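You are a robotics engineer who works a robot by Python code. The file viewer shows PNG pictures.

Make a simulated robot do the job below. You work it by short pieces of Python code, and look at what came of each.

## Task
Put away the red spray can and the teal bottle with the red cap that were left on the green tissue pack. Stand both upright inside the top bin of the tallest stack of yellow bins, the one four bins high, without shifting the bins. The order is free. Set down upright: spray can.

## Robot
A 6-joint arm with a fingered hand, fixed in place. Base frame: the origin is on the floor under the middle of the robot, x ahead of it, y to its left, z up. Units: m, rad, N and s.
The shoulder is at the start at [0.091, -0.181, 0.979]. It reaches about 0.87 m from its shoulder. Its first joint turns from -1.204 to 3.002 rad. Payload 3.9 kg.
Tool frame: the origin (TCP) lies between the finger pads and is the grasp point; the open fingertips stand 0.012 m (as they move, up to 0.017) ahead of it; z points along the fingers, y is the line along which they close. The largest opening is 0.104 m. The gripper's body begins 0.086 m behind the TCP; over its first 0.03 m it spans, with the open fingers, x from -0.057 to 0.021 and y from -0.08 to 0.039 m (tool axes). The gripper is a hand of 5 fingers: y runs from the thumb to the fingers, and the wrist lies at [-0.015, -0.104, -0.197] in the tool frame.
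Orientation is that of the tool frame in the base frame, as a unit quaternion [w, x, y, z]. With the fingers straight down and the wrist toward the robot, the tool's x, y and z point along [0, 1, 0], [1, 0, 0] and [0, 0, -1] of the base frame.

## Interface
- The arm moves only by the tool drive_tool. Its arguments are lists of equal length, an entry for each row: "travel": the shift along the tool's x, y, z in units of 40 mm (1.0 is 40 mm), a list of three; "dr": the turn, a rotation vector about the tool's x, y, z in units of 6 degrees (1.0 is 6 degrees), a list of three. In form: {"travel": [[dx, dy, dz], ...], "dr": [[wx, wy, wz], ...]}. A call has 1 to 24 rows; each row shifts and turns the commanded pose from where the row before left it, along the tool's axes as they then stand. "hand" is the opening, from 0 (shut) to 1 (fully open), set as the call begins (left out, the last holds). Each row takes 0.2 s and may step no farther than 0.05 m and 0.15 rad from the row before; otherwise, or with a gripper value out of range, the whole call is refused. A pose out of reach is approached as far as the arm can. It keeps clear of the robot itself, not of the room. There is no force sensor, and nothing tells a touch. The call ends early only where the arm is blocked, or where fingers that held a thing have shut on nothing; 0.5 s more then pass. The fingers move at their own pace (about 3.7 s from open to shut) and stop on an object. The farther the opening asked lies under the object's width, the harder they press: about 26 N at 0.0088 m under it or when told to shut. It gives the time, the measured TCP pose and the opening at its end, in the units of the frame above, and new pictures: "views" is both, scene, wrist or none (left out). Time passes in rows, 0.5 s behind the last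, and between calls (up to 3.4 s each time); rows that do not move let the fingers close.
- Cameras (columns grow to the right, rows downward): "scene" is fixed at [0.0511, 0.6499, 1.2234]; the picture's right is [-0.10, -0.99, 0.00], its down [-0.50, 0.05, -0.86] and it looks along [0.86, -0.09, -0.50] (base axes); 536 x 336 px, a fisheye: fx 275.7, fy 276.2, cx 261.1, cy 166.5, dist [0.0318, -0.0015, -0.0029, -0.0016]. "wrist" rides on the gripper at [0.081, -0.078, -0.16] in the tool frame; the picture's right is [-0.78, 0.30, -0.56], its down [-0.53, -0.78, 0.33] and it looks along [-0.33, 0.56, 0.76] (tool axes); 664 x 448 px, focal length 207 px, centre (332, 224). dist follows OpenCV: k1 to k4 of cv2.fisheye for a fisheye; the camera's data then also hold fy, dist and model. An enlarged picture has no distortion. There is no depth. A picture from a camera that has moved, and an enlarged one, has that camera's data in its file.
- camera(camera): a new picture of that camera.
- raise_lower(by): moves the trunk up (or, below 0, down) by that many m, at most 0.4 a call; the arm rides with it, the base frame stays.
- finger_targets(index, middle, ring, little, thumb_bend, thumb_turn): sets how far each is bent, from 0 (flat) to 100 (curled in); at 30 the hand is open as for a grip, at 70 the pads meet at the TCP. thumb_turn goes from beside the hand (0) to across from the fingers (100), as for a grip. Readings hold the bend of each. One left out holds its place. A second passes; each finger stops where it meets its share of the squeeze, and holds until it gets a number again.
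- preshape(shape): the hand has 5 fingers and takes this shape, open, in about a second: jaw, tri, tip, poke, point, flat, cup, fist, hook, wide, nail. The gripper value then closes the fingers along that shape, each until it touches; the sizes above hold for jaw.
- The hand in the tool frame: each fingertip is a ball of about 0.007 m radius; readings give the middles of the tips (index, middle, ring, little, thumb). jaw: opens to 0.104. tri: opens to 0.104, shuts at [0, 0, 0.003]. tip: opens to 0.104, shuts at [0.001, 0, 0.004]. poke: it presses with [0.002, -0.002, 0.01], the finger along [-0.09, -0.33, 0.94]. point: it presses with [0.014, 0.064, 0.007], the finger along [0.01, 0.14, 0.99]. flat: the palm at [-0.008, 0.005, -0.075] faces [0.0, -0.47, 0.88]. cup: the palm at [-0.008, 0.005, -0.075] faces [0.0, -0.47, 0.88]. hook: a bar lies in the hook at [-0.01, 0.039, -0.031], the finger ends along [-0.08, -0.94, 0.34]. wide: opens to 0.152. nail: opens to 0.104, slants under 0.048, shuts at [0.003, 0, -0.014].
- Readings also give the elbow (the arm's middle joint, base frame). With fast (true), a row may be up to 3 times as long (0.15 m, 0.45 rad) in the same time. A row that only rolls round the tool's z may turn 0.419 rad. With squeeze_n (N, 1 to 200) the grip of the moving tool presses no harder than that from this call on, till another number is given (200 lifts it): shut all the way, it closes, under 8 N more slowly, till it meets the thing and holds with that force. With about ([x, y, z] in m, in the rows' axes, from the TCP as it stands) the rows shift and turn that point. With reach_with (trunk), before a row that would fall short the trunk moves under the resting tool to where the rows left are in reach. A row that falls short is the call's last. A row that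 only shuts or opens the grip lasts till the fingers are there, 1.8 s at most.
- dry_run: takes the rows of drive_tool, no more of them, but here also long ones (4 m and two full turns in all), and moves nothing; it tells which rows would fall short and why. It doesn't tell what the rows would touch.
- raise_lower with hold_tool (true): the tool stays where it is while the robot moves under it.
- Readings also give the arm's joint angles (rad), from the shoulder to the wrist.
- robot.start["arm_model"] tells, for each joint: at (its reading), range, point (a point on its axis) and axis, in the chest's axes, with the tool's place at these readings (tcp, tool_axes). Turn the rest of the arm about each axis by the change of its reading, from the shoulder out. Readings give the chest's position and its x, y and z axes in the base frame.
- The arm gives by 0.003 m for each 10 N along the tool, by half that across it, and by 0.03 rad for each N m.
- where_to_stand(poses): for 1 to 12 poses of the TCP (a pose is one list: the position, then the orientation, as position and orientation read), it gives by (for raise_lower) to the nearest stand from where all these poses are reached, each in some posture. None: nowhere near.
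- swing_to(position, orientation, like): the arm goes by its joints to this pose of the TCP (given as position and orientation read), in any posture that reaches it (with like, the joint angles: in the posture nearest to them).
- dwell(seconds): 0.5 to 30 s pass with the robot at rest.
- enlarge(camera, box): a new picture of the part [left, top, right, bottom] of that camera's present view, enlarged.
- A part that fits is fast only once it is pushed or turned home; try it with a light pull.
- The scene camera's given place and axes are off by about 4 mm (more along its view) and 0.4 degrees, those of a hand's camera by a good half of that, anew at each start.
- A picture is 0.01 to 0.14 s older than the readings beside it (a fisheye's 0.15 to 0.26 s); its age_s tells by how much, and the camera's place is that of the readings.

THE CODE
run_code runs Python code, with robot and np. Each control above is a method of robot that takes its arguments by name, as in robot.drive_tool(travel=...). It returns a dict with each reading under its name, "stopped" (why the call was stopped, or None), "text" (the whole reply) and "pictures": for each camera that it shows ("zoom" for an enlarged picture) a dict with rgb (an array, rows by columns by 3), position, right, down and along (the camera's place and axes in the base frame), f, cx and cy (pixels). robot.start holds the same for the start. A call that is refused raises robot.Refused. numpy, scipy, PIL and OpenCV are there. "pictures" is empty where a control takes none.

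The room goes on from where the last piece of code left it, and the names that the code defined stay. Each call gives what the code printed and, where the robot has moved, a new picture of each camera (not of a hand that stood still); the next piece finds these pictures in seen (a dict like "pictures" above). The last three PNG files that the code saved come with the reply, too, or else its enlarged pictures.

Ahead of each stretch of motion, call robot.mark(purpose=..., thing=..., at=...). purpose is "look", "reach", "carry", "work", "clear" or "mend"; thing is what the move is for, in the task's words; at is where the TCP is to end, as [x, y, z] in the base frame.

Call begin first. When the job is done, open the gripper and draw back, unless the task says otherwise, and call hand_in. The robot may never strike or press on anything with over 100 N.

Request:
begin()

```text
The code runs in /workdir/runs/start0.
t: 0.0
position: [0.5494, -0.264, 0.8535]
orientation: [-0.002, 0.706, 0.708, 0.001]
finger_gap: 0.1039
shape: jaw
bend: [30.0, 30.0, 30.0, 30.0, 30.0, 97.0]
fingertips: [[0.006, 0.0573, 0.0031], [-0.0116, 0.0589, 0.0039], [-0.0279, 0.0594, 0.0], [-0.0427, 0.0576, -0.0191], [0.0006, -0.0593, 0.0016]]
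joint angles: [0.021, 2.505, 0.0, 2.286, 1.105, -0.401, 1.529]
elbow: [0.1985, -0.3805, 1.2242]
trunk travel left (down, up): [-0.107, 0.35]
chest position: [0.056, -0.004, 0.9914]
chest axes: [[0.949, 0.0013, -0.3152], [-0.0004, 1.0, 0.003], [0.3152, -0.0027, 0.949]]
at 0 s; pictures: scene, wrist
```

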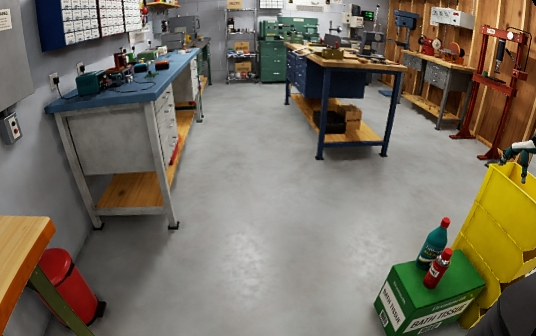

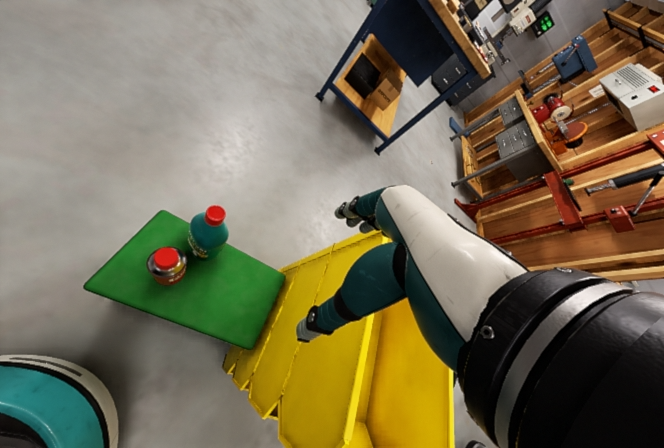

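```python
import json
s=robot.start
for k,v in s.items():
    if k not in('pictures',): print(k, v)
for c,p in s['pictures'].items():
    print(c,{k:(v if k!='rgb' else v.shape) for k,v in p.items()})
r=robot.enlarge(camera='scene',box=[356,130,536,336])
print(r['text'])
print({k:(v if k!='rgb' else v.shape) for k,v in r['pictures']['zoom'].items()})
```

```text
stopped None
text t: 0.0
position: [0.5494, -0.264, 0.8535]
orientation: [-0.002, 0.706, 0.708, 0.001]
finger_gap: 0.1039
shape: jaw
bend: [30.0, 30.0, 30.0, 30.0, 30.0, 97.0]
fingertips: [[0.006, 0.0573, 0.0031], [-0.0116, 0.0589, 0.0039], [-0.0279, 0.0594, 0.0], [-0.0427, 0.0576, -0.0191], [0.0006, -0.0593, 0.0016]]
joint angles: [0.021, 2.505, 0.0, 2.286, 1.105, -0.401, 1.529]
elbow: [0.1985, -0.3805, 1.2242]
trunk travel left (down, up): [-0.107, 0.35]
chest position: [0.056, -0.004, 0.9914]
chest axes: [[0.949, 0.0013, -0.3152], [-0.0004, 1.0, 0.003], [0.3152, -0.0027, 0.949]]
t 0.0
position [0.5494, -0.264, 0.8535]
orientation [-0.002, 0.706, 0.708, 0.001]
finger_gap 0.1039
shape jaw
bend [30.0, 30.0, 30.0, 30.0, 30.0, 97.0]
fingertips [[0.006, 0.0573, 0.0031], [-0.0116, 0.0589, 0.0039], [-0.0279, 0.0594, 0.0], [-0.0427, 0.0576, -0.0191], [0.0006, -0.0593, 0.0016]]
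joint angles [0.021, 2.505, 0.0, 2.286, 1.105, -0.401, 1.529]
elbow [0.1985, -0.3805, 1.2242]
trunk travel left (down, up) [-0.107, 0.35]
chest position [0.056, -0.004, 0.9914]
chest axes [[0.949, 0.0013, -0.3152], [-0.0004, 1.0, 0.003], [0.3152, -0.0027, 0.949]]
arm_model {'at': [0.02059, 2.50472, 0.0, 2.28551, 1.10462, -0.40195, 1.52943], 'range': [[-1.15192, 2.96706], [-0.40143, 2.56563], [0.0, 0.0], [0.03491, 2.51327], [-2.86234, 2.86234], [-2.00713, 2.00713], [-3.00197, 3.00197]], 'point': [[0.037, -0.1087, 0.0007], [0.0369, -0.1784, 0.0009], [0.035, -0.2372, 0.0809], [0.0604, -0.3745, 0.2682], [0.154, -0.3502, 0.2373], [0.3472, -0.2727, 0.1829], [0.3925, -0.2729, 0.1518]], 'axis': [[-0.0009, -1.0, 0.0028], [-0.9997, 0.0009, -0.0232], [0.0, 0.0, 0.0], [-0.0131, 0.8056, 0.5923], [0.7677, 0.3876, -0.5103], [0.5664, -0.038, 0.8232], [0.8237, -0.0035, -0.567]], 'slides': [False, False, False, False, False, False, False], 'tcp': [0.5087, -0.2586, 0.0289], 'tool_axes': [[0.001, 1.0, -0.0047], [0.9485, 0.0005, 0.3167], [0.3167, -0.0048, -0.9485]]}
scene {'position': array([0.0511, 0.6499, 1.2234]), 'right': array([-0.1018, -0.9948,  0.    ]), 'down': array([-0.502 ,  0.0514, -0.8633]), 'along': array([ 0.8589, -0.0879, -0.5046]), 'f': 275.7, 'cx': 261.1, 'cy': 166.5, 'fy': 276.2, 'dist': array([ 0.0318, -0.0015, -0.0029, -0.0016]), 'model': 'fisheye', 'age_s': 0.181, 'rgb': (336, 536, 3)}
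wrist {'position': array([ 0.4731, -0.1829,  1.0115]), 'right': array([ 0.2968, -0.7769,  0.5553]), 'down': array([-0.7765, -0.5348, -0.3332]), 'along': array([ 0.5558, -0.3324, -0.762 ]), 'f': 207.3, 'cx': 332.0, 'cy': 224.0, 'age_s': 0.045, 'rgb': (448, 664, 3)}
0.83 times; it has an f, cx and cy of its own
{'position': array([0.0511, 0.6499, 1.2234]), 'right': array([-0.1018, -0.9948,  0.    ]), 'down': array([-0.502 ,  0.0514, -0.8633]), 'along': array([ 0.8589, -0.0879, -0.5046]), 'f': 229.0, 'cx': 44.8, 'cy': 44.8, 'age_s': 0.181, 'rgb': (536, 536, 3)}
at 0 s; pictures: 002_zoom.png
```

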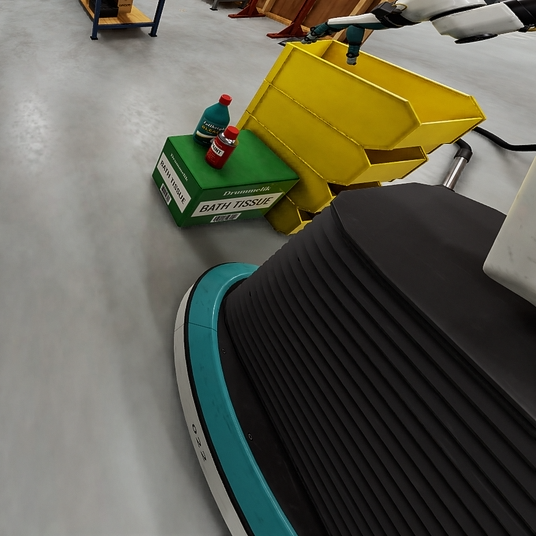

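```python
from PIL import Image
Z={}
def zoom(name,cam,box):
    r=robot.enlarge(camera=cam,box=box)
    p=r['pictures']['zoom']; Z[name]=p
    print(name,r['text'],{k:(np.round(v,4) if k not in('rgb','model') else getattr(v,'shape',v)) for k,v in p.items()})
    Image.fromarray(p['rgb']).save(name+'.png')
    return p
S0=robot.start['pictures']['scene'];W0=robot.start['pictures']['wrist']
zoom('s_obj','scene',[405,210,465,295])
zoom('w_obj','wrist',[135,190,245,300])
zoom('s_bin','scene',[450,140,536,260])
```

```text
s_obj 4.42 times; it has an f, cx and cy of its own {'position': array([0.0511, 0.6499, 1.2234]), 'right': array([-0.1018, -0.9948,  0.    ]), 'down': array([-0.502 ,  0.0514, -0.8633]), 'along': array([ 0.8589, -0.0879, -0.5046]), 'f': np.float64(1218.2), 'cx': np.float64(-676.1), 'cy': np.float64(-211.3), 'age_s': np.float64(0.181), 'rgb': (536, 536, 3)}
w_obj 4.07 times; it has an f, cx and cy of its own {'position': array([ 0.4731, -0.1829,  1.0115]), 'right': array([ 0.2968, -0.7769,  0.5553]), 'down': array([-0.7765, -0.5348, -0.3332]), 'along': array([ 0.5558, -0.3324, -0.762 ]), 'f': np.float64(844.5), 'cx': np.float64(910.3), 'cy': np.float64(138.5), 'age_s': np.float64(0.045), 'rgb': (448, 664, 3)}
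s_bin 2.57 times; it has an f, cx and cy of its own {'position': array([0.0511, 0.6499, 1.2234]), 'right': array([-0.1018, -0.9948,  0.    ]), 'down': array([-0.502 ,  0.0514, -0.8633]), 'along': array([ 0.8589, -0.0879, -0.5046]), 'f': np.float64(707.6), 'cx': np.float64(-569.6), 'cy': np.float64(130.3), 'age_s': np.float64(0.181), 'rgb': (536, 536, 3)}
at 0 s; pictures: s_obj.png, w_obj.png, s_bin.png
```

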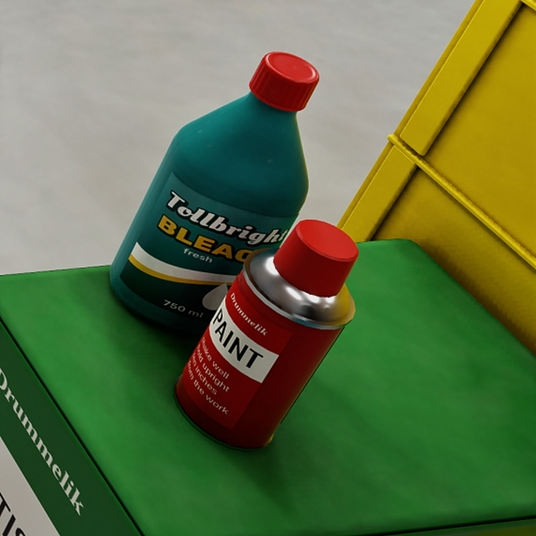

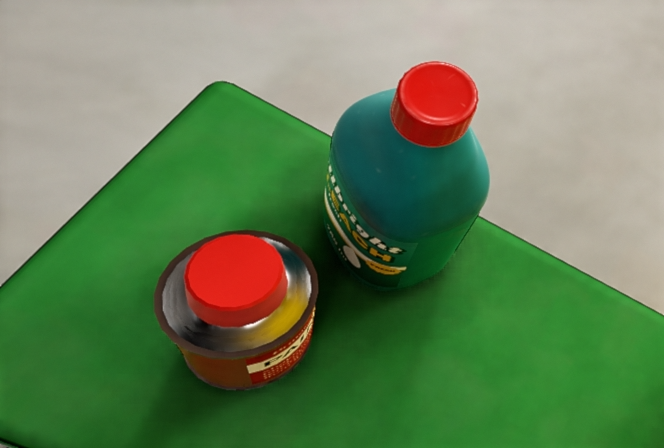

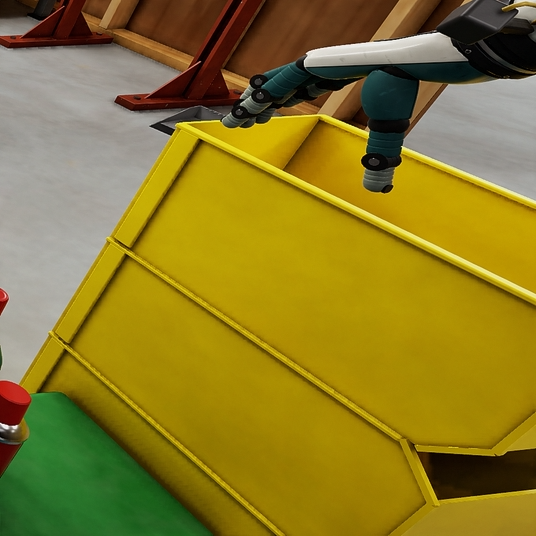

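```python
def ray(p,u,v):
    d=np.array(p['right'])*(u-p['cx'])/p['f']+np.array(p['down'])*(v-p['cy'])/p.get('fy',p['f'])+np.array(p['along'])
    return np.array(p['position']),d/np.linalg.norm(d)
def tri(*rays):
    A=np.zeros((3,3));b=np.zeros(3)
    for o,d in rays:
        M=np.eye(3)-np.outer(d,d);A+=M;b+=M@o
    x=np.linalg.solve(A,b)
    return x,[float(np.linalg.norm(np.cross(x-o,d))) for o,d in rays]
def atz(r,z):
    o,d=r;return o+d*(z-o[2])/d[2]
def proj(p,X):
    X=np.asarray(X)-p['position'];z=X@p['along']
    return np.stack([p['cx']+p['f']*(X@p['right'])/z,p['cy']+p.get('fy',p['f'])*(X@p['down'])/z],-1)
print('can top',tri(ray(Z['s_obj'],327,240),ray(Z['w_obj'],234.5,271)))
print('bottle top',tri(ray(Z['s_obj'],292,67),ray(Z['w_obj'],438,94)))
zoom('s_all','scene',[436,140,536,336])
zoom('w_bin','wrist',[210,210,490,448])
zoom('s_b2','scene',[496,180,536,300])
```

```text
can top (array([ 0.54979697, -0.10310092,  0.52443729]), [0.000727834799450154, 0.0007278347994501071])
bottle top (array([ 0.64635046, -0.13036473,  0.59138608]), [0.001703668390967045, 0.00170366839096719])
s_all 0.85 times; it has an f, cx and cy of its own {'position': array([0.0511, 0.6499, 1.2234]), 'right': array([-0.1018, -0.9948,  0.    ]), 'down': array([-0.502 ,  0.0514, -0.8633]), 'along': array([ 0.8589, -0.0879, -0.5046]), 'f': np.float64(234.4), 'cx': np.float64(33.1), 'cy': np.float64(33.1), 'age_s': np.float64(0.181), 'rgb': (536, 536, 3)}
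w_bin 1.88 times; it has an f, cx and cy of its own {'position': array([ 0.4731, -0.1829,  1.0115]), 'right': array([ 0.2968, -0.7769,  0.5553]), 'down': array([-0.7765, -0.5348, -0.3332]), 'along': array([ 0.5558, -0.3324, -0.762 ]), 'f': np.float64(390.3), 'cx': np.float64(298.1), 'cy': np.float64(26.4), 'age_s': np.float64(0.045), 'rgb': (448, 664, 3)}
s_b2 2.59 times; it has an f, cx and cy of its own {'position': array([0.0511, 0.6499, 1.2234]), 'right': array([-0.1018, -0.9948,  0.    ]), 'down': array([-0.502 ,  0.0514, -0.8633]), 'along': array([ 0.8589, -0.0879, -0.5046]), 'f': np.float64(714.5), 'cx': np.float64(-726.9), 'cy': np.float64(-45.4), 'age_s': np.float64(0.181), 'rgb': (536, 536, 3)}
at 0 s; pictures: s_all.png, w_bin.png, s_b2.png
```

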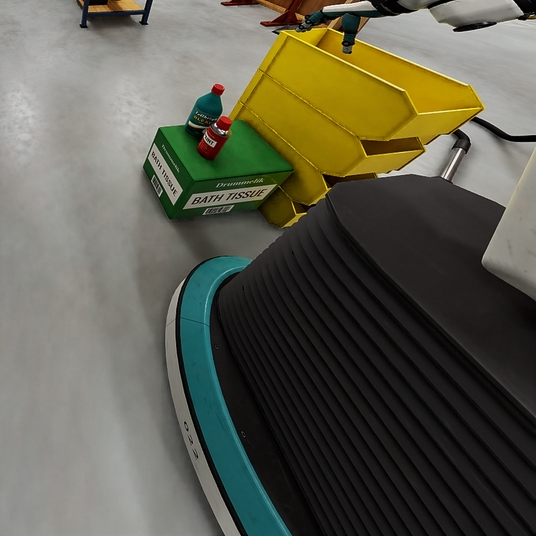

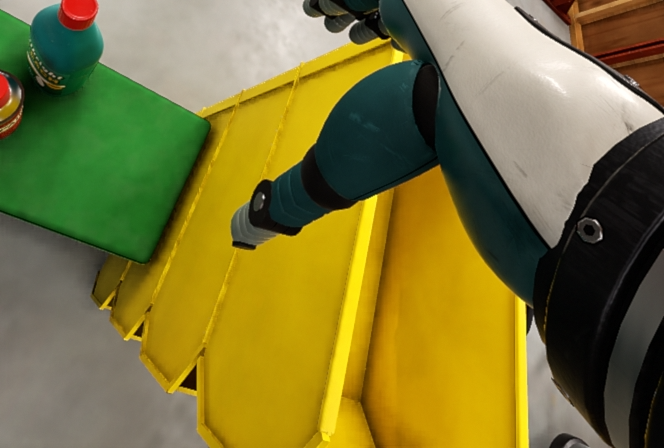

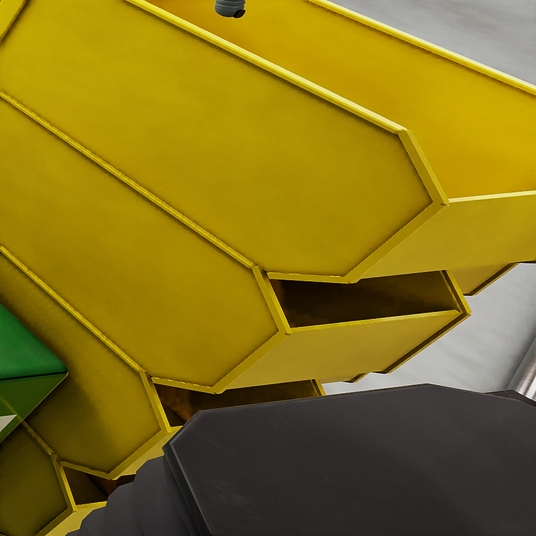

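```python
np.set_printoptions(precision=4,suppress=True)
a=tri(ray(Z['s_b2'],404,130),ray(Z['w_bin'],327,434));print('rim near front',a)
print('joint34 front',tri(ray(Z['s_b2'],259,267),ray(Z['w_bin'],202,352)))
print('joint34 back',tri(ray(Z['s_bin'],109,239),ray(Z['w_bin'],301,65)))
print('joint23 back',tri(ray(Z['s_bin'],51,333),ray(Z['w_bin'],242,92)))
print('joint23 front',tri(ray(Z['s_b2'],144,372),ray(Z['w_bin'],146,312)))
z=a[0][2]
for n,uv in [('near back',(178,125)),('far back',(320,116)),('far rim',(535,201)),('near rim',(535,296))]:
    print(n,atz(ray(Z['s_bin'],*uv),z))
print('far front',atz(ray(Z['s_all'],470,85),z))
print('pack corners',tri(ray(Z['s_all'],159,127),ray(Z['w_obj'],218,81)),tri(ray(Z['s_obj'],410,239),ray(Z['w_bin'],210,123)),tri(ray(Z['s_b2'],68,370),ray(Z['w_bin'],146,264)))
zoom('w_b3','wrist',[330,320,520,448])
zoom('s_b3','scene',[520,170,536,260])
zoom('s_b4','scene',[475,150,536,185])
```

```text
rim near front (array([ 0.4185, -0.4024,  0.7655]), [0.001172918345316189, 0.00117291834531618])
joint34 front (array([ 0.4135, -0.3968,  0.5819]), [0.0007714008487327832, 0.000771400848732725])
joint34 back (array([ 0.7402, -0.3967,  0.5781]), [0.003073941296027604, 0.0030739412960275937])
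joint23 back (array([ 0.7402, -0.3964,  0.3917]), [0.0029357055243146536, 0.0029357055243145044])
joint23 front (array([ 0.411 , -0.3931,  0.3968]), [0.0026398295498749813, 0.002639829549875093])
near back [ 0.7452 -0.3974  0.7655]
far back [ 0.7477 -0.6093  0.7655]
far rim [ 0.5547 -0.6178  0.7655]
near rim [ 0.4285 -0.4054  0.7655]
far front [ 0.4184 -0.6208  0.7655]
pack corners (array([0.6855, 0.0141, 0.325 ]), [0.0024600175063748254, 0.0024600175063745197]) (array([ 0.6817, -0.3858,  0.331 ]), [0.0005294570920763086, 0.0005294570920764618]) (array([ 0.4549, -0.3885,  0.3265]), [0.0007499623176930424, 0.0007499623176931236])
w_b3 3.50 times; it has an f, cx and cy of its own {'position': array([ 0.4731, -0.1829,  1.0115]), 'right': array([ 0.2968, -0.7769,  0.5553]), 'down': array([-0.7765, -0.5348, -0.3332]), 'along': array([ 0.5558, -0.3324, -0.762 ]), 'f': np.float64(724.6), 'cx': np.float64(7.0), 'cy': np.float64(-334.8), 'age_s': np.float64(0.045), 'rgb': (448, 664, 3)}
s_b3 3.79 times; it has an f, cx and cy of its own {'position': array([0.0511, 0.6499, 1.2234]), 'right': array([-0.1018, -0.9948,  0.    ]), 'down': array([-0.502 ,  0.0514, -0.8633]), 'along': array([ 0.8589, -0.0879, -0.5046]), 'f': np.float64(1044.8), 'cx': np.float64(-1231.3), 'cy': np.float64(-18.6), 'age_s': np.float64(0.181), 'rgb': (536, 536, 3)}
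s_b4 3.77 times; it has an f, cx and cy of its own {'position': array([0.0511, 0.6499, 1.2234]), 'right': array([-0.1018, -0.9948,  0.    ]), 'down': array([-0.502 ,  0.0514, -0.8633]), 'along': array([ 0.8589, -0.0879, -0.5046]), 'f': np.float64(1039.2), 'cx': np.float64(-993.4), 'cy': np.float64(262.2), 'age_s': np.float64(0.181), 'rgb': (536, 536, 3)}
at 0 s; pictures: w_b3.png, s_b3.png, s_b4.png
```

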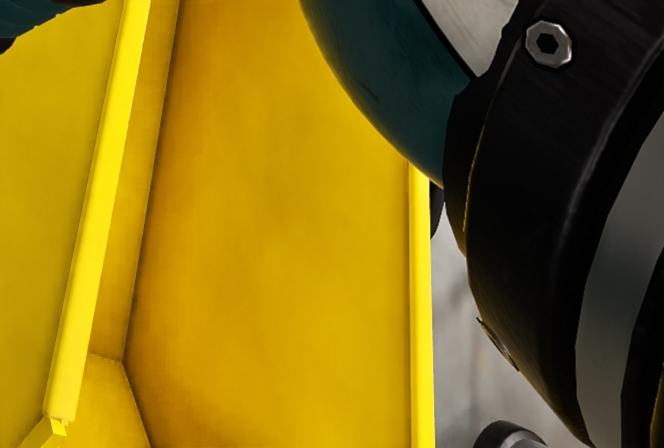

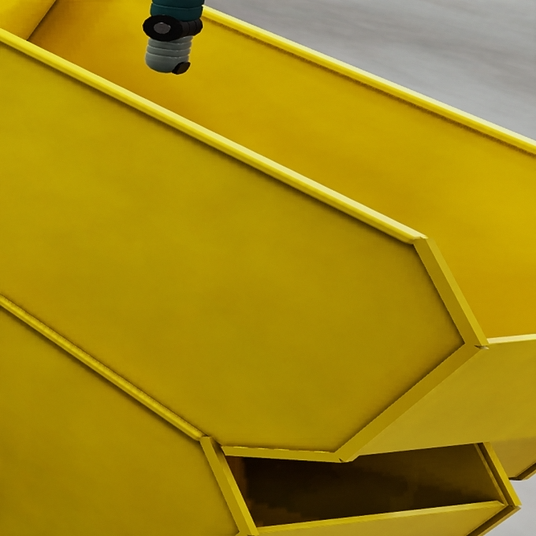

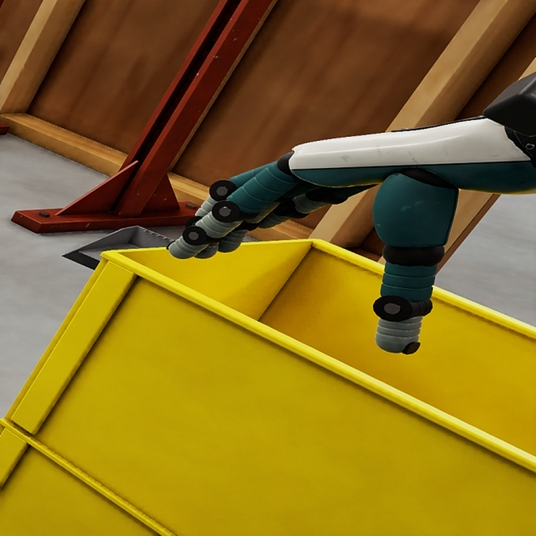

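```python
import cv2
def aty(r,y):
    o,d=r;return o+d*(y-o[1])/d[1]
for uv in [(181,0),(124,360),(150,447)]:
    print('floor',aty(ray(Z['w_b3'],*uv),-0.608))
for uv in [(409,170),(413,440),(429,190),(434,440),(150,0),(75,418),(124,0),(47,410)]:
    print('rim',uv,atz(ray(Z['w_b3'],*uv),0.7655))
zoom('s_can','scene',[418,243,458,293]);zoom('s_bot','scene',[412,213,456,273])
zoom('w_can','wrist',[140,240,196,292]);zoom('w_bot','wrist',[180,200,236,265])
def circ(c,r,z,n=72):
    t=np.linspace(0,2*np.pi,n);return np.stack([c[0]+r*np.cos(t),c[1]+r*np.sin(t),np.full(n,z)],1)
def overlay(p,curves,sc=1):
    im=cv2.resize(p['rgb'].copy(),None,fx=sc,fy=sc)
    for cv in curves:
        uv=(proj(p,cv)*sc*16).astype(np.int32)
        cv2.polylines(im,[uv],False,(255,255,255),1,cv2.LINE_AA,4)
    return im
Image.fromarray(np.hstack([Z['s_can']['rgb'],Z['s_bot']['rgb']])).save('a.png')
Image.fromarray(np.hstack([Z['w_can']['rgb'],Z['w_bot']['rgb']])).save('b.png')
```

```text
floor [ 0.622  -0.608   0.5772]
floor [ 0.4114 -0.608   0.5771]
floor [ 0.3837 -0.608   0.6067]
rim (409, 170) [ 0.5375 -0.5902  0.7655]
rim (413, 440) [ 0.4401 -0.5912  0.7655]
rim (429, 190) [ 0.5333 -0.607   0.7655]
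rim (434, 440) [ 0.4421 -0.6065  0.7655]
rim (150, 0) [ 0.5511 -0.4065  0.7655]
rim (75, 418) [ 0.4211 -0.4067  0.7655]
rim (124, 0) [ 0.546  -0.3928  0.7655]
rim (47, 410) [ 0.4213 -0.3948  0.7655]
s_can 7.03 times; it has an f, cx and cy of its own {'position': array([0.0511, 0.6499, 1.2234]), 'right': array([-0.1018, -0.9948,  0.    ]), 'down': array([-0.502 ,  0.0514, -0.8633]), 'along': array([ 0.8589, -0.0879, -0.5046]), 'f': np.float64(1939.4), 'cx': np.float64(-1257.7), 'cy': np.float64(-613.3), 'age_s': np.float64(0.181), 'rgb': (536, 536, 3)}
s_bot 6.55 times; it has an f, cx and cy of its own {'position': array([0.0511, 0.6499, 1.2234]), 'right': array([-0.1018, -0.9948,  0.    ]), 'down': array([-0.502 ,  0.0514, -0.8633]), 'along': array([ 0.8589, -0.0879, -0.5046]), 'f': np.float64(1806.4), 'cx': np.float64(-1083.5), 'cy': np.float64(-338.3), 'age_s': np.float64(0.181), 'rgb': (536, 536, 3)}
w_can 8.62 times; it has an f, cx and cy of its own {'position': array([ 0.4731, -0.1829,  1.0115]), 'right': array([ 0.2968, -0.7769,  0.5553]), 'down': array([-0.7765, -0.5348, -0.3332]), 'along': array([ 0.5558, -0.3324, -0.762 ]), 'f': np.float64(1786.4), 'cx': np.float64(1744.9), 'cy': np.float64(-137.8), 'age_s': np.float64(0.045), 'rgb': (448, 664, 3)}
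w_bot 6.89 times; it has an f, cx and cy of its own {'position': array([ 0.4731, -0.1829,  1.0115]), 'right': array([ 0.2968, -0.7769,  0.5553]), 'down': array([-0.7765, -0.5348, -0.3332]), 'along': array([ 0.5558, -0.3324, -0.762 ]), 'f': np.float64(1429.1), 'cx': np.float64(1186.6), 'cy': np.float64(165.4), 'age_s': np.float64(0.045), 'rgb': (448, 664, 3)}
at 0 s; pictures: w_bot.png, a.png, b.png
```

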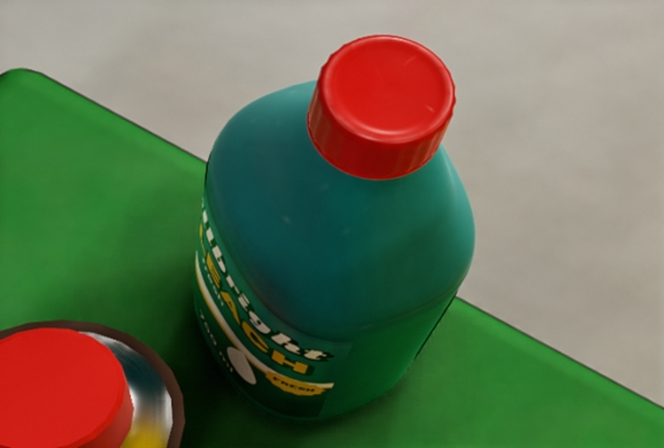

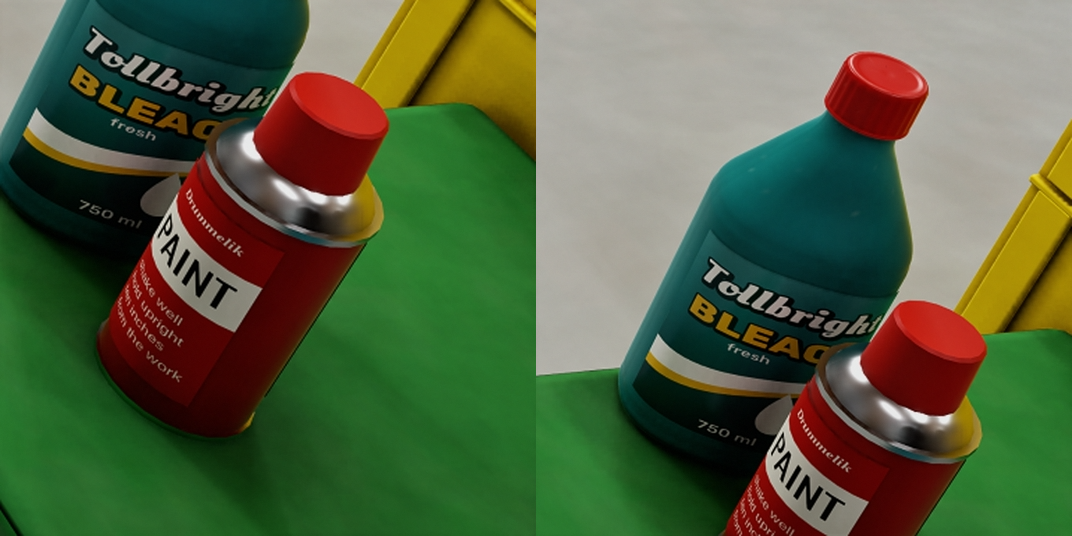

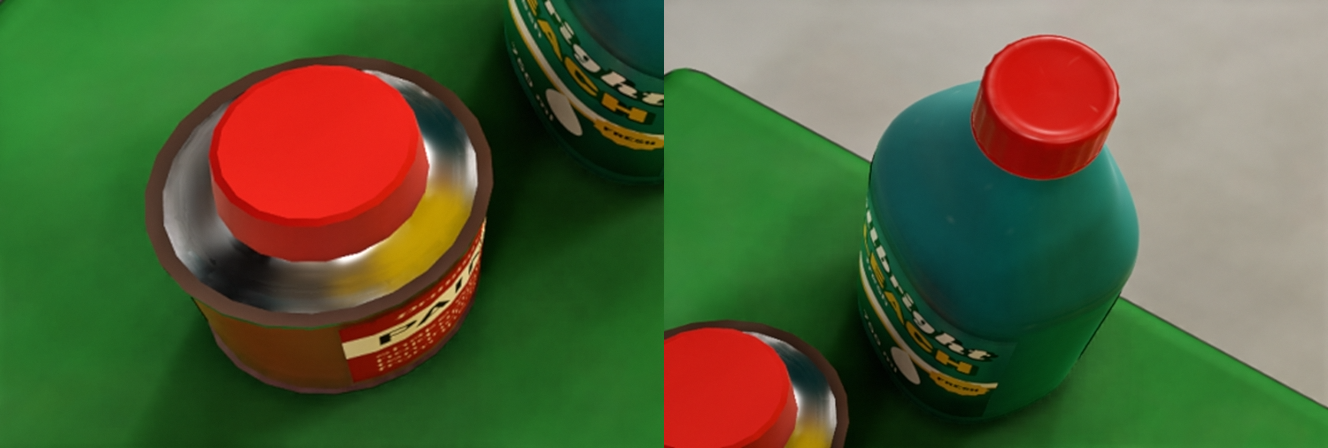

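```python
can=np.array([0.5498,-0.1031]);bot=np.array([0.6464,-0.1304])
cc=[circ(can,0.0205,0.524),circ(can,0.0225,0.488),circ(can,0.038,0.468),circ(can,0.037,0.328)]
bc=[circ(bot,0.0185,0.591),circ(bot,0.0195,0.567),circ(bot,0.05,0.50),circ(bot,0.05,0.328)]
Image.fromarray(np.hstack([overlay(Z['s_can'],cc),overlay(Z['s_bot'],bc)])).save('a.png')
Image.fromarray(np.hstack([overlay(Z['w_can'],cc),overlay(Z['w_bot'],bc)])).save('b.png')
```

```text
at 0 s; pictures: a.png, b.png
```

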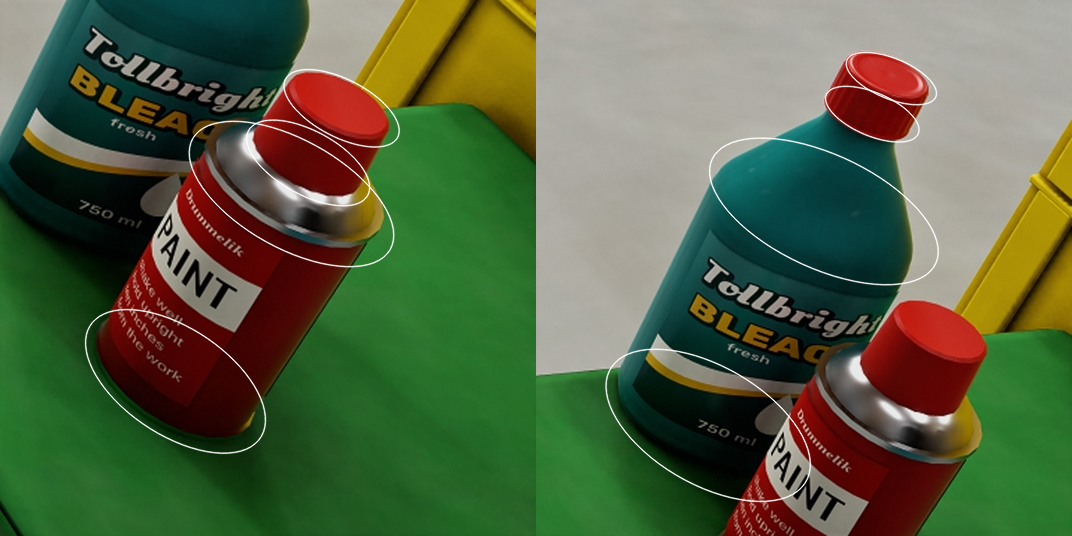

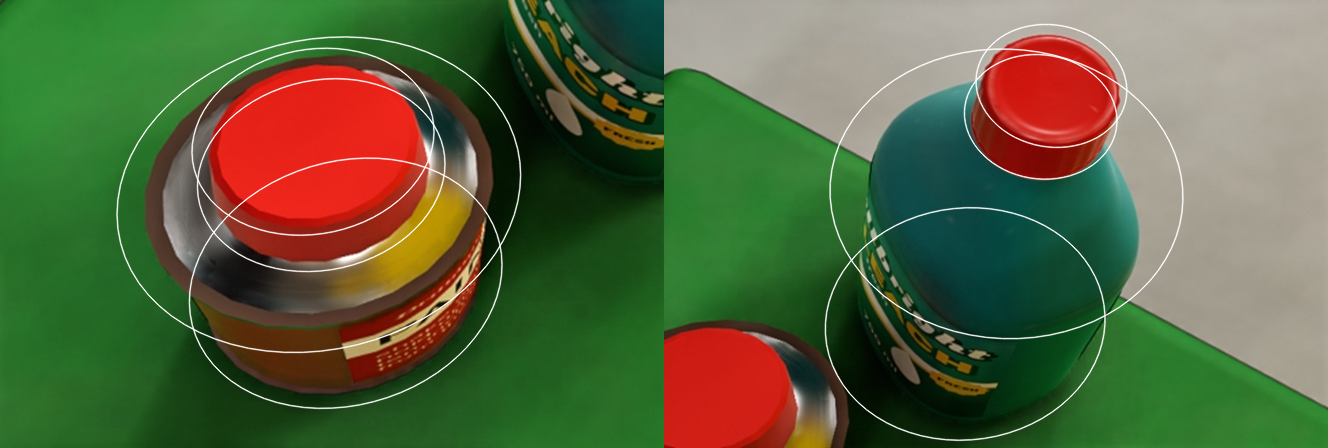

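```python
from scipy.optimize import least_squares
def ell(c,a,b,th,z,n=72,e=2.0):
    t=np.linspace(0,2*np.pi,n);x=a*np.sign(np.cos(t))*abs(np.cos(t))**(2/e);y=b*np.sign(np.sin(t))*abs(np.sin(t))**(2/e)
    return np.stack([c[0]+x*np.cos(th)-y*np.sin(th),c[1]+x*np.sin(th)+y*np.cos(th),np.full(n,z)],1)
cc=[circ(can,0.0175,0.523),circ(can,0.0195,0.490),circ(can,0.0325,0.474),circ(can,0.032,0.330)]
th=np.radians(-35)
bc=[circ(bot,0.0165,0.590),circ(bot,0.0175,0.566),ell(bot,0.043,0.033,th,0.492),ell(bot,0.043,0.033,th,0.333)]
Image.fromarray(np.hstack([overlay(Z['s_can'],cc),overlay(Z['s_bot'],bc)])).save('a.png')
Image.fromarray(np.hstack([overlay(Z['w_can'],cc),overlay(Z['w_bot'],bc)])).save('b.png')
```

```text
at 0 s; pictures: a.png, b.png
```

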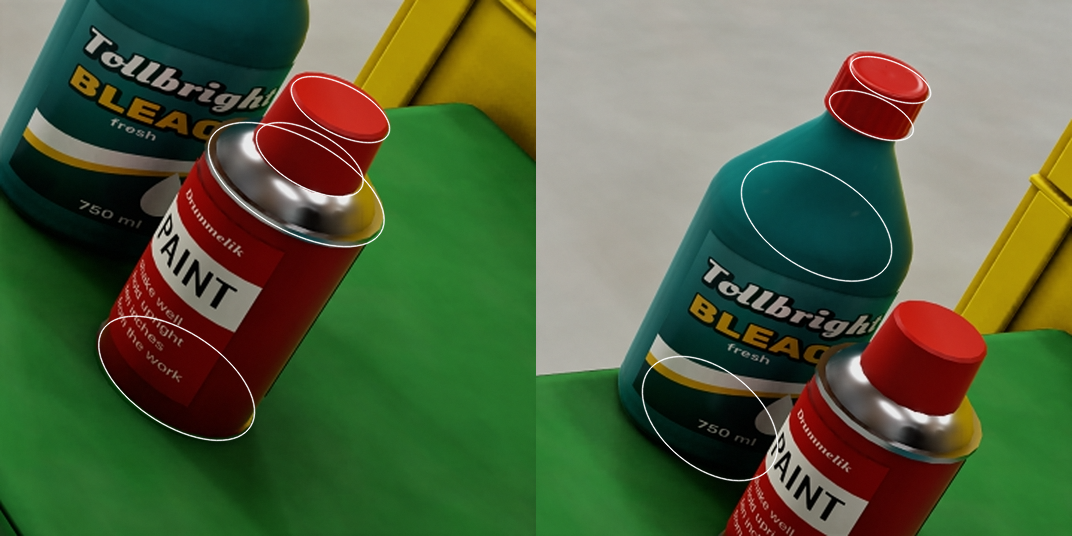

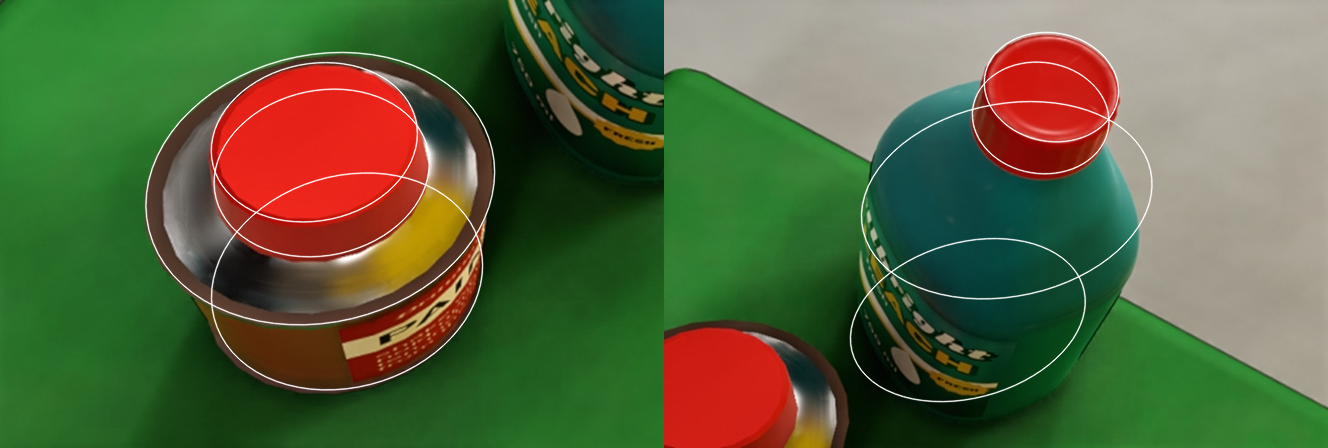

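```python
bot=np.array([0.646,-0.1297])
th=np.radians(22)
bc=[circ(bot,0.0165,0.590),circ(bot,0.0175,0.566),ell(bot,0.047,0.032,th,0.495,e=2.5),ell(bot,0.047,0.032,th,0.338,e=2.5)]
Image.fromarray(np.hstack([overlay(Z['s_bot'],bc)[44:492],overlay(Z['w_bot'],bc)])).save('a.png')
```

```text
at 0 s; pictures: a.png
```

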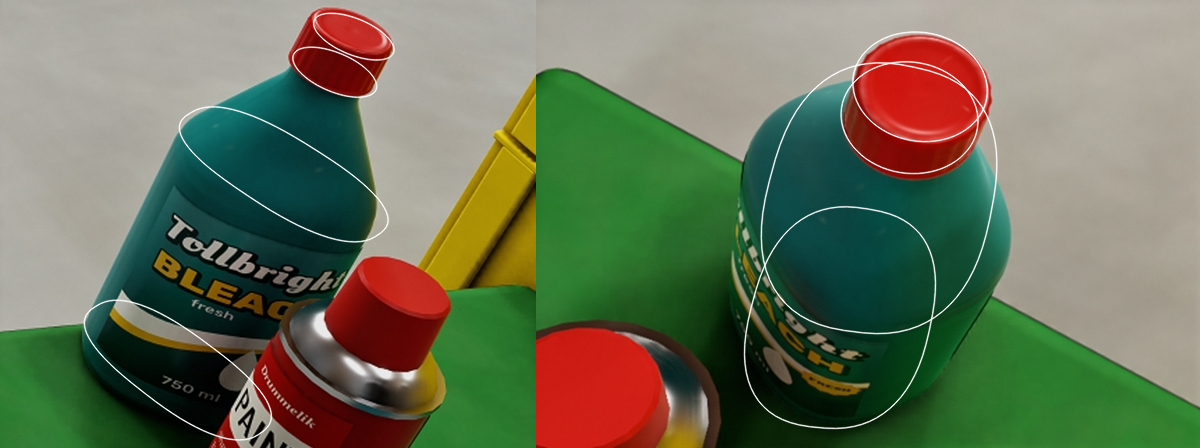

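```python
for n,pts in [('s_bot',[(172,192),(130,278),(90,362),(374,268),(362,305)]),('w_bot',[(206,175),(196,255),(467,280),(430,340)])]:
    for uv in pts:
        o,d=ray(Z[n],*uv);h=d[:2]/np.linalg.norm(d[:2]);nn=np.array([-h[1],h[0]]);s_=(o[:2]-bot)@nn
        print(n,uv,'normal deg',np.degrees(np.arctan2(nn[1],nn[0])).round(1),'support',s_.round(4))
for uv in [(230,375),(260,405),(310,420),(360,412),(400,380)]:
    print(atz(ray(Z['w_bot'],*uv),0.335)[:2]-bot)
for uv in [(90,415),(130,445),(190,465)]:
    print(atz(ray(Z['s_bot'],*uv),0.332)[:2]-bot)
th=np.radians(55)
bc=[circ(bot,0.0165,0.590),circ(bot,0.0175,0.566),ell(bot,0.045,0.034,th,0.495,e=2.3),ell(bot,0.045,0.034,th,0.338,e=2.3)]
Image.fromarray(np.hstack([overlay(Z['s_bot'],bc)[44:492],overlay(Z['w_bot'],bc)])).save('a.png')
from scipy.spatial.transform import Rotation as Rot
def q2R(q): return Rot.from_quat([q[1],q[2],q[3],q[0]]).as_matrix()
def R2q(R):
    q=Rot.from_matrix(R).as_quat();return [float(q[3]),float(q[0]),float(q[1]),float(q[2])]
Rd=np.array([[0,1,0],[1,0,0],[0,0,-1.]]).T
def Ryaw(deg,tilt=0): return Rot.from_euler('z',deg,degrees=True).as_matrix()@Rd@Rot.from_euler('x',tilt,degrees=True).as_matrix()
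for yaw in (-40,-20,0,20,40,60,80):
    out=[]
    for P in ([*can,0.455],[*can,0.505],[*bot,0.575],[0.50,-0.50,0.71],[0.65,-0.50,0.83]):
        r=robot.where_to_stand(poses=[[float(x) for x in P]+R2q(Ryaw(yaw))]);out.append(r['text'])
    print(yaw,out)
```

```text
s_bot (172, 192) normal deg 40.0 support 0.045
s_bot (130, 278) normal deg 40.0 support 0.045
s_bot (90, 362) normal deg 39.9 support 0.0445
s_bot (374, 268) normal deg 34.9 support -0.0426
s_bot (362, 305) normal deg 34.7 support -0.0458
w_bot (206, 175) normal deg 119.6 support 0.0391
w_bot (196, 255) normal deg 119.8 support 0.0398
w_bot (467, 280) normal deg 92.6 support -0.0452
w_bot (430, 340) normal deg 92.6 support -0.0454
[-0.0338  0.0093]
[-0.039  -0.0063]
[-0.0358 -0.0247]
[-0.0246 -0.0386]
[-0.0059 -0.0442]
[0.0066 0.0448]
[-0.014   0.0353]
[-0.0292  0.0107]
-40 ['by: 0.1', 'by: 0.1', 'by: 0.0', 'by: 0.0', 'by: -0.1']
-20 ['by: 0.1', 'by: None', 'by: -0.1', 'by: 0.1', 'by: -0.1']
0 ['by: None', 'by: None', 'by: 0.0', 'by: 0.1', 'by: -0.1']
20 ['by: -0.1', 'by: -0.1', 'by: 0.0', 'by: 0.1', 'by: -0.1']
40 ['by: 0.0', 'by: 0.0', 'by: -0.1', 'by: 0.0', 'by: None']
60 ['by: -0.1', 'by: 0.0', 'by: -0.1', 'by: -0.1', 'by: None']
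80 ['by: -0.1', 'by: -0.1', 'by: -0.1', 'by: -0.1', 'by: None']
at 0 s; pictures: scene, wrist, a.png
```

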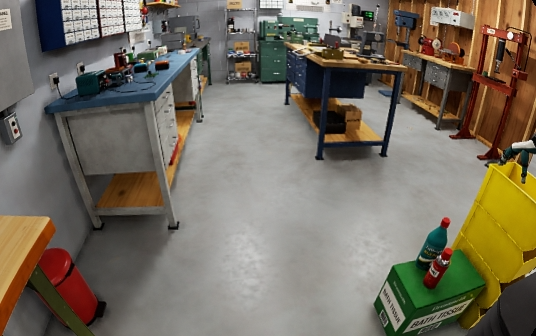

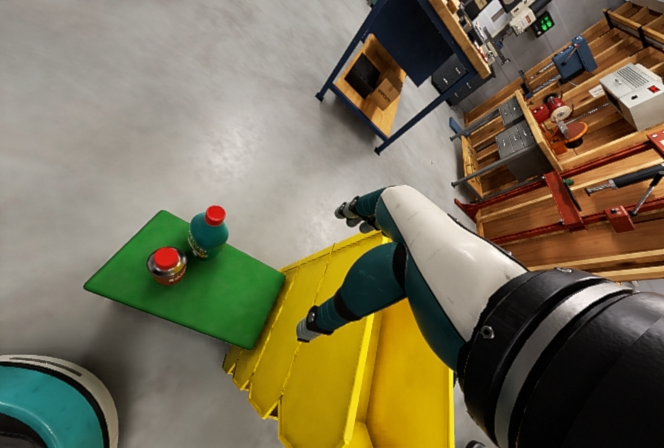

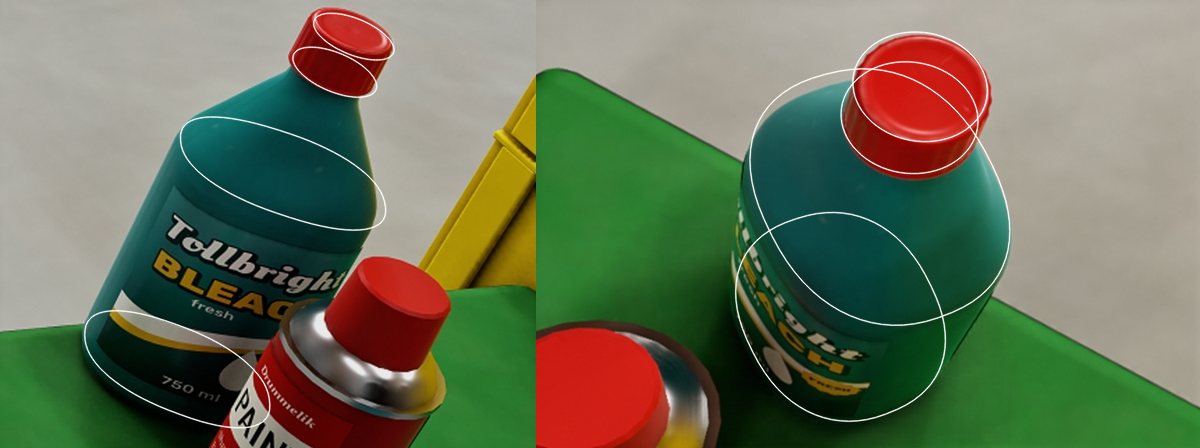

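```python
AM=robot.start['arm_model']
q_at=np.array(AM['at']);rng=np.array(AM['range']);PT=np.array(AM['point']);AX=np.array(AM['axis'])
tcp0=np.array(AM['tcp']);TA=np.array(AM['tool_axes']).T
def chest(r): return np.array(r['chest position']),np.array(r['chest axes']).T
CH=chest(robot.start)
def fk(q,ch=None,full=False):
    ch=ch or CH
    R=np.eye(3);t=np.zeros(3);pts=[]
    for i in range(7):
        pts.append(R@PT[i]+t)
        if np.linalg.norm(AX[i])<.5: continue
        Ri=Rot.from_rotvec(AX[i]/np.linalg.norm(AX[i])*(q[i]-q_at[i])).as_matrix()
        t=t+R@(PT[i]-Ri@PT[i]);R=R@Ri
    p=ch[0]+ch[1]@(R@tcp0+t);Rt=ch[1]@R@TA
    if full: return p,Rt,np.array([ch[0]+ch[1]@x for x in pts])
    return p,Rt
print(fk(q_at,full=True))
idx=[0,1,3,4,5,6]
def ik(P,R,q0,ch=None):
    def f(x):
        q=np.zeros(7);q[idx]=x;p,Rt=fk(q,ch)
        return np.r_[p-P,0.3*Rot.from_matrix(Rt@R.T).as_rotvec()]
    x0=np.clip(np.array(q0)[idx],rng[idx,0]+1e-3,rng[idx,1]-1e-3)
    s=least_squares(f,x0,bounds=(rng[idx,0],rng[idx,1]))
    q=np.zeros(7);q[idx]=s.x
    return q,np.linalg.norm(s.fun)
for nm,P in [('canbody',[*can,0.455]),('cancap',[*can,0.505]),('botcap',[*bot,0.575]),('canplace',[0.50,-0.50,0.71]),('canhigh',[0.50,-0.50,0.93]),('botplace',[0.65,-0.50,0.83]),('bothigh',[0.65,-0.50,1.05]),('bothigh2',[0.65,-0.25,1.05])]:
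    for yaw in (-60,-30,0,30,60):
        q,e=ik(np.array(P),Ryaw(yaw),q_at)
        print(nm,yaw,q.round(2),round(e,4))
```

```text
(array([ 0.548 , -0.262 ,  0.8577]), array([[-0.0009,  1.    ,  0.0016],
       [ 1.    ,  0.0009, -0.0018],
       [-0.0018,  0.0016, -1.    ]]), array([[ 0.0914, -0.1127,  0.9801],
       [ 0.0914, -0.1824,  0.9801],
       [ 0.1148, -0.2414,  1.0564],
       [ 0.198 , -0.3791,  1.2258],
       [ 0.2771, -0.3546,  1.167 ],
       [ 0.4433, -0.2767,  1.0547],
       [ 0.4764, -0.2768,  1.0109]]))
canbody -60 [-0.86  2.57  0.    2.06  0.42 -0.59  3.  ] 0.2374
canbody -30 [-0.96  2.57  0.    2.06 -0.09 -0.79  3.  ] 0.191
canbody 0 [-1.05  2.57  0.    1.93 -0.53 -0.79  3.  ] 0.1579
canbody 30 [-1.07  2.57  0.    1.8  -0.96 -0.72  2.99] 0.1513
canbody 60 [-1.04  2.57  0.    1.82  1.46  0.7   0.02] 0.1697
cancap -60 [-0.77  2.57  0.    2.14  0.44 -0.63  3.  ] 0.2181
cancap -30 [-0.88  2.57  0.    2.12 -0.06 -0.79  3.  ] 0.1699
cancap 0 [-0.96  2.57  0.    1.98 -0.5  -0.74  3.  ] 0.1369
cancap 30 [-0.96  2.57  0.    1.88 -0.91 -0.67  2.95] 0.13
cancap 60 [-0.93  2.57  0.    1.89  1.43  0.63  0.08] 0.1495
botcap -60 [-0.68  2.57  0.    2.04  0.46 -0.55  3.  ] 0.2118
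botcap -30 [-0.74  2.57  0.    1.98 -0.01 -0.57  3.  ] 0.1682
botcap 0 [-0.77  2.57  0.    1.89 -0.45 -0.52  3.  ] 0.1417
botcap 30 [-0.78  2.57  0.    1.83 -0.9  -0.52  3.  ] 0.1457
botcap 60 [-0.82  2.57  0.    1.73  1.14  0.6   0.47] 0.1463
canplace -60 [-0.21  1.85  0.    2.05  0.81 -1.13  1.99] 0.0
canplace -30 [ 0.1   1.39  0.    2.    0.75 -1.14  1.12] 0.0145
canplace 0 [ 0.11  1.5   0.    1.85  1.23 -0.82  0.38] 0.0284
canplace 30 [ 0.06  1.67  0.    1.68  2.02 -0.75 -0.62] 0.006
canplace 60 [-0.27  2.04  0.    1.42  2.86 -0.9  -1.62] 0.0238
canhigh -60 [ 0.31  2.1   0.    2.03  1.38 -1.31  1.62] 0.0
canhigh -30 [ 0.65  1.64  0.    2.02  1.25 -1.46  0.94] 0.0
canhigh 0 [ 0.77  1.56  0.    1.86  1.51 -1.4   0.29] 0.0069
canhigh 30 [ 0.38  2.    0.    1.58  2.34 -1.07 -0.59] 0.0
canhigh 60 [ 0.07  2.21  0.    1.28  2.86 -1.32 -1.38] 0.0153
botplace -60 [-0.41  2.57  0.    1.55  1.65 -0.7   1.71] 0.0076
botplace -30 [-0.35  2.45  0.    1.56  1.7  -0.44  1.13] 0.0
botplace 0 [-0.41  2.49  0.    1.27  2.86 -0.47 -0.39] 0.0041
botplace 30 [-0.24  2.37  0.    1.41  2.86 -0.57 -0.9 ] 0.0693
botplace 60 [-1.06  2.38  0.    0.26  0.5   1.56  1.32] 0.0188
bothigh -60 [-0.02  2.57  0.    1.48  1.9  -0.89  1.31] 0.0643
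bothigh -30 [-0.04  2.57  0.    1.35  2.26 -0.75  0.57] 0.0391
bothigh 0 [-0.15  2.57  0.    1.02  2.86 -0.91 -0.36] 0.0311
bothigh 30 [-0.02  2.53  0.    1.19  2.86 -0.94 -0.77] 0.0886
bothigh 60 [ 0.07  2.44  0.    1.27  2.86 -1.1  -1.26] 0.149
bothigh2 -60 [ 0.24  2.57  0.    2.17  1.4  -0.71  2.07] 0.1808
bothigh2 -30 [ 0.22  2.57  0.    2.13  1.31 -0.48  1.74] 0.1363
bothigh2 0 [ 0.18  2.57  0.    2.09  1.31 -0.23  1.36] 0.1129
bothigh2 30 [-0.04  2.57  0.    1.41  0.04  0.81  2.24] 0.0495
bothigh2 60 [-0.16  2.57  0.    1.24  0.24  1.15  1.68] 0.0583
at 0 s; pictures: none, as the robot has not moved
```

```python
rs=np.random.RandomState(0)
def allik(P,R,n=14,ch=None):
    sols=[]
    for k in range(n):
        q0=rs.uniform(rng[:,0],rng[:,1]);q,e=ik(np.array(P),R,q0,ch)
        if e<1e-4 and not any(np.abs(q-s).max()<0.05 for s in sols): sols.append(q)
    return sols
for nm,P in [('canbody',[*can,0.455]),('botcap',[*bot,0.575]),('above',[0.6,-0.13,0.85]),('canplace',[0.50,-0.50,0.71]),('canhigh',[0.50,-0.50,0.93]),('botplace',[0.63,-0.50,0.83]),('bothigh',[0.63,-0.50,1.05]),('bothigh2',[0.63,-0.28,1.05])]:
    for yaw in (-60,-30,0,30,60):
        for q in allik(P,Ryaw(yaw),10):
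            print(nm,yaw,q.round(2),'elbow',fk(q,full=True)[2][3].round(3))
```

```text
canbody -30 [ 0.39 -0.18  0.    1.65  2.63  1.15 -2.58] elbow [ 0.144 -0.124  0.657]
canbody 0 [ 0.38 -0.35  0.    1.53 -0.35 -0.95  0.02] elbow [ 0.141 -0.07   0.671]
canbody 30 [ 0.44 -0.2   0.    1.58  0.13 -1.15 -0.58] elbow [ 0.16  -0.115  0.662]
canbody 30 [ 0.45  0.11  0.    1.45 -2.67  1.03  2.5 ] elbow [ 0.163 -0.219  0.658]
canbody 60 [ 0.57 -0.09  0.    1.48  0.47 -1.39 -1.05] elbow [ 0.201 -0.154  0.668]
canbody 60 [ 0.58  0.15  0.    1.22 -2.39  1.22  1.91] elbow [ 0.206 -0.232  0.672]
botcap -60 [ 0.84 -0.21  0.    1.44  2.39  1.61 -2.19] elbow [ 0.279 -0.114  0.714]
botcap -60 [ 0.87 -0.38  0.    1.09 -0.93 -1.45  1.23] elbow [ 0.277 -0.058  0.734]
botcap -30 [ 0.75 -0.36  0.    1.35 -0.7  -1.26  0.62] elbow [ 0.248 -0.066  0.711]
botcap 0 [ 0.72 -0.26  0.    1.5  -0.27 -1.26  0.02] elbow [ 0.245 -0.096  0.698]
botcap 30 [ 0.78 -0.12  0.    1.51  0.19 -1.4  -0.48] elbow [ 0.264 -0.142  0.699]
botcap 60 [ 0.91 -0.02  0.    1.34  0.53 -1.57 -0.94] elbow [ 0.301 -0.177  0.722]
botcap 60 [ 0.93  0.19  0.    1.07 -2.4   1.41  1.99] elbow [ 0.303 -0.246  0.732]
above 30 [ 1.18  0.23  0.    1.74 -2.56  1.99  2.89] elbow [ 0.356 -0.258  0.793]
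above 60 [ 1.25  0.25  0.    1.49 -2.29  2.    2.46] elbow [ 0.367 -0.265  0.813]
canplace -60 [-0.21  1.85  0.    2.05  0.81 -1.13  1.99] elbow [ 0.163 -0.501  1.043]
canplace -60 [ 0.47  0.86  0.    1.97  0.3  -1.77  1.17] elbow [ 0.154 -0.433  0.771]
canplace 30 [ 0.26  1.38  0.    1.3  -1.22  1.04  2.18] elbow [ 0.118 -0.507  0.915]
canplace 30 [-0.08  1.61  0.    1.34 -0.82  0.8   2.02] elbow [ 0.124 -0.513  0.981]
canplace 60 [-0.52  1.94  0.    1.17 -0.12  1.04  1.19] elbow [ 0.2   -0.491  1.037]
canplace 60 [ 0.78  1.07  0.    0.98 -1.58  1.67  1.65] elbow [ 0.189 -0.472  0.85 ]
canhigh -60 [ 0.25  2.2   0.    1.6  -1.55  1.21 -1.93] elbow [ 0.135 -0.451  1.171]
canhigh -60 [ 0.31  2.1   0.    2.03  1.38 -1.31  1.62] elbow [ 0.123 -0.468  1.147]
canhigh -30 [ 0.65  1.64  0.    2.02  1.25 -1.46  0.94] elbow [ 0.113 -0.513  1.011]
canhigh -30 [ 0.5   1.88  0.    1.59 -1.6   1.2  -2.56] elbow [ 0.102 -0.497  1.085]
canhigh -30 [ 0.91  1.28  0.    2.    1.02 -1.82  0.79] elbow [ 0.17  -0.499  0.917]
canhigh 30 [ 0.3   1.85  0.    1.26 -0.81  1.21  2.24] elbow [ 0.123 -0.501  1.07 ]
canhigh 30 [ 0.38  2.    0.    1.58  2.34 -1.07 -0.59] elbow [ 0.113 -0.484  1.119]
canhigh 30 [ 1.06  1.29  0.    1.65  1.61 -1.73 -0.3 ] elbow [ 0.175 -0.5    0.933]
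canhigh 60 [-0.08  2.04  0.    1.03 -0.32  1.46  1.54] elbow [ 0.177 -0.477  1.107]
botplace -60 [ 1.25  0.44  0.    1.34 -0.17 -1.83  0.67] elbow [ 0.349 -0.325  0.825]
botplace -60 [-0.37  2.54  0.    1.61  1.61 -0.74  1.74] elbow [ 0.287 -0.37   1.172]
botplace -30 [ 1.16  0.61  0.    1.49  0.28 -1.74  0.33] elbow [ 0.315 -0.371  0.822]
botplace -30 [ 1.18  0.87  0.    1.31 -2.61  1.61 -2.93] elbow [ 0.272 -0.436  0.864]
botplace -30 [-0.27  2.36  0.    1.65  1.54 -0.5   1.21] elbow [ 0.248 -0.415  1.159]
botplace 0 [ 1.21  0.91  0.    1.1  -2.27  1.52  2.78] elbow [ 0.269 -0.443  0.876]
botplace 0 [-0.34  2.43  0.    1.37  2.72 -0.44 -0.31] elbow [ 0.268 -0.398  1.161]
botplace 0 [ 1.17  0.74  0.    1.43  0.72 -1.68 -0.1 ] elbow [ 0.296 -0.405  0.842]
botplace 30 [ 1.36  0.74  0.    1.14  0.95 -1.78 -0.67] elbow [ 0.318 -0.405  0.881]
botplace 30 [-0.55  2.24  0.    0.96  0.12  0.93  1.74] elbow [ 0.267 -0.442  1.089]
bothigh -60 [ 1.91  0.35  0.    0.87 -0.43 -1.9   0.44] elbow [ 0.402 -0.296  1.015]
bothigh -60 [ 1.89  0.57  0.    1.05  2.83  2.01 -2.88] elbow [ 0.37  -0.362  1.009]
bothigh -30 [-0.16  2.48  0.    0.88 -0.66  1.02 -3.  ] elbow [ 0.238 -0.385  1.199]
bothigh -30 [ 1.88  0.45  0.    1.01 -0.04 -1.93  0.05] elbow [ 0.39  -0.326  1.006]
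bothigh 0 [-0.24  2.41  0.    0.75 -0.27  1.11  2.56] elbow [ 0.247 -0.404  1.173]
at 0 s; pictures: none, as the robot has not moved
```

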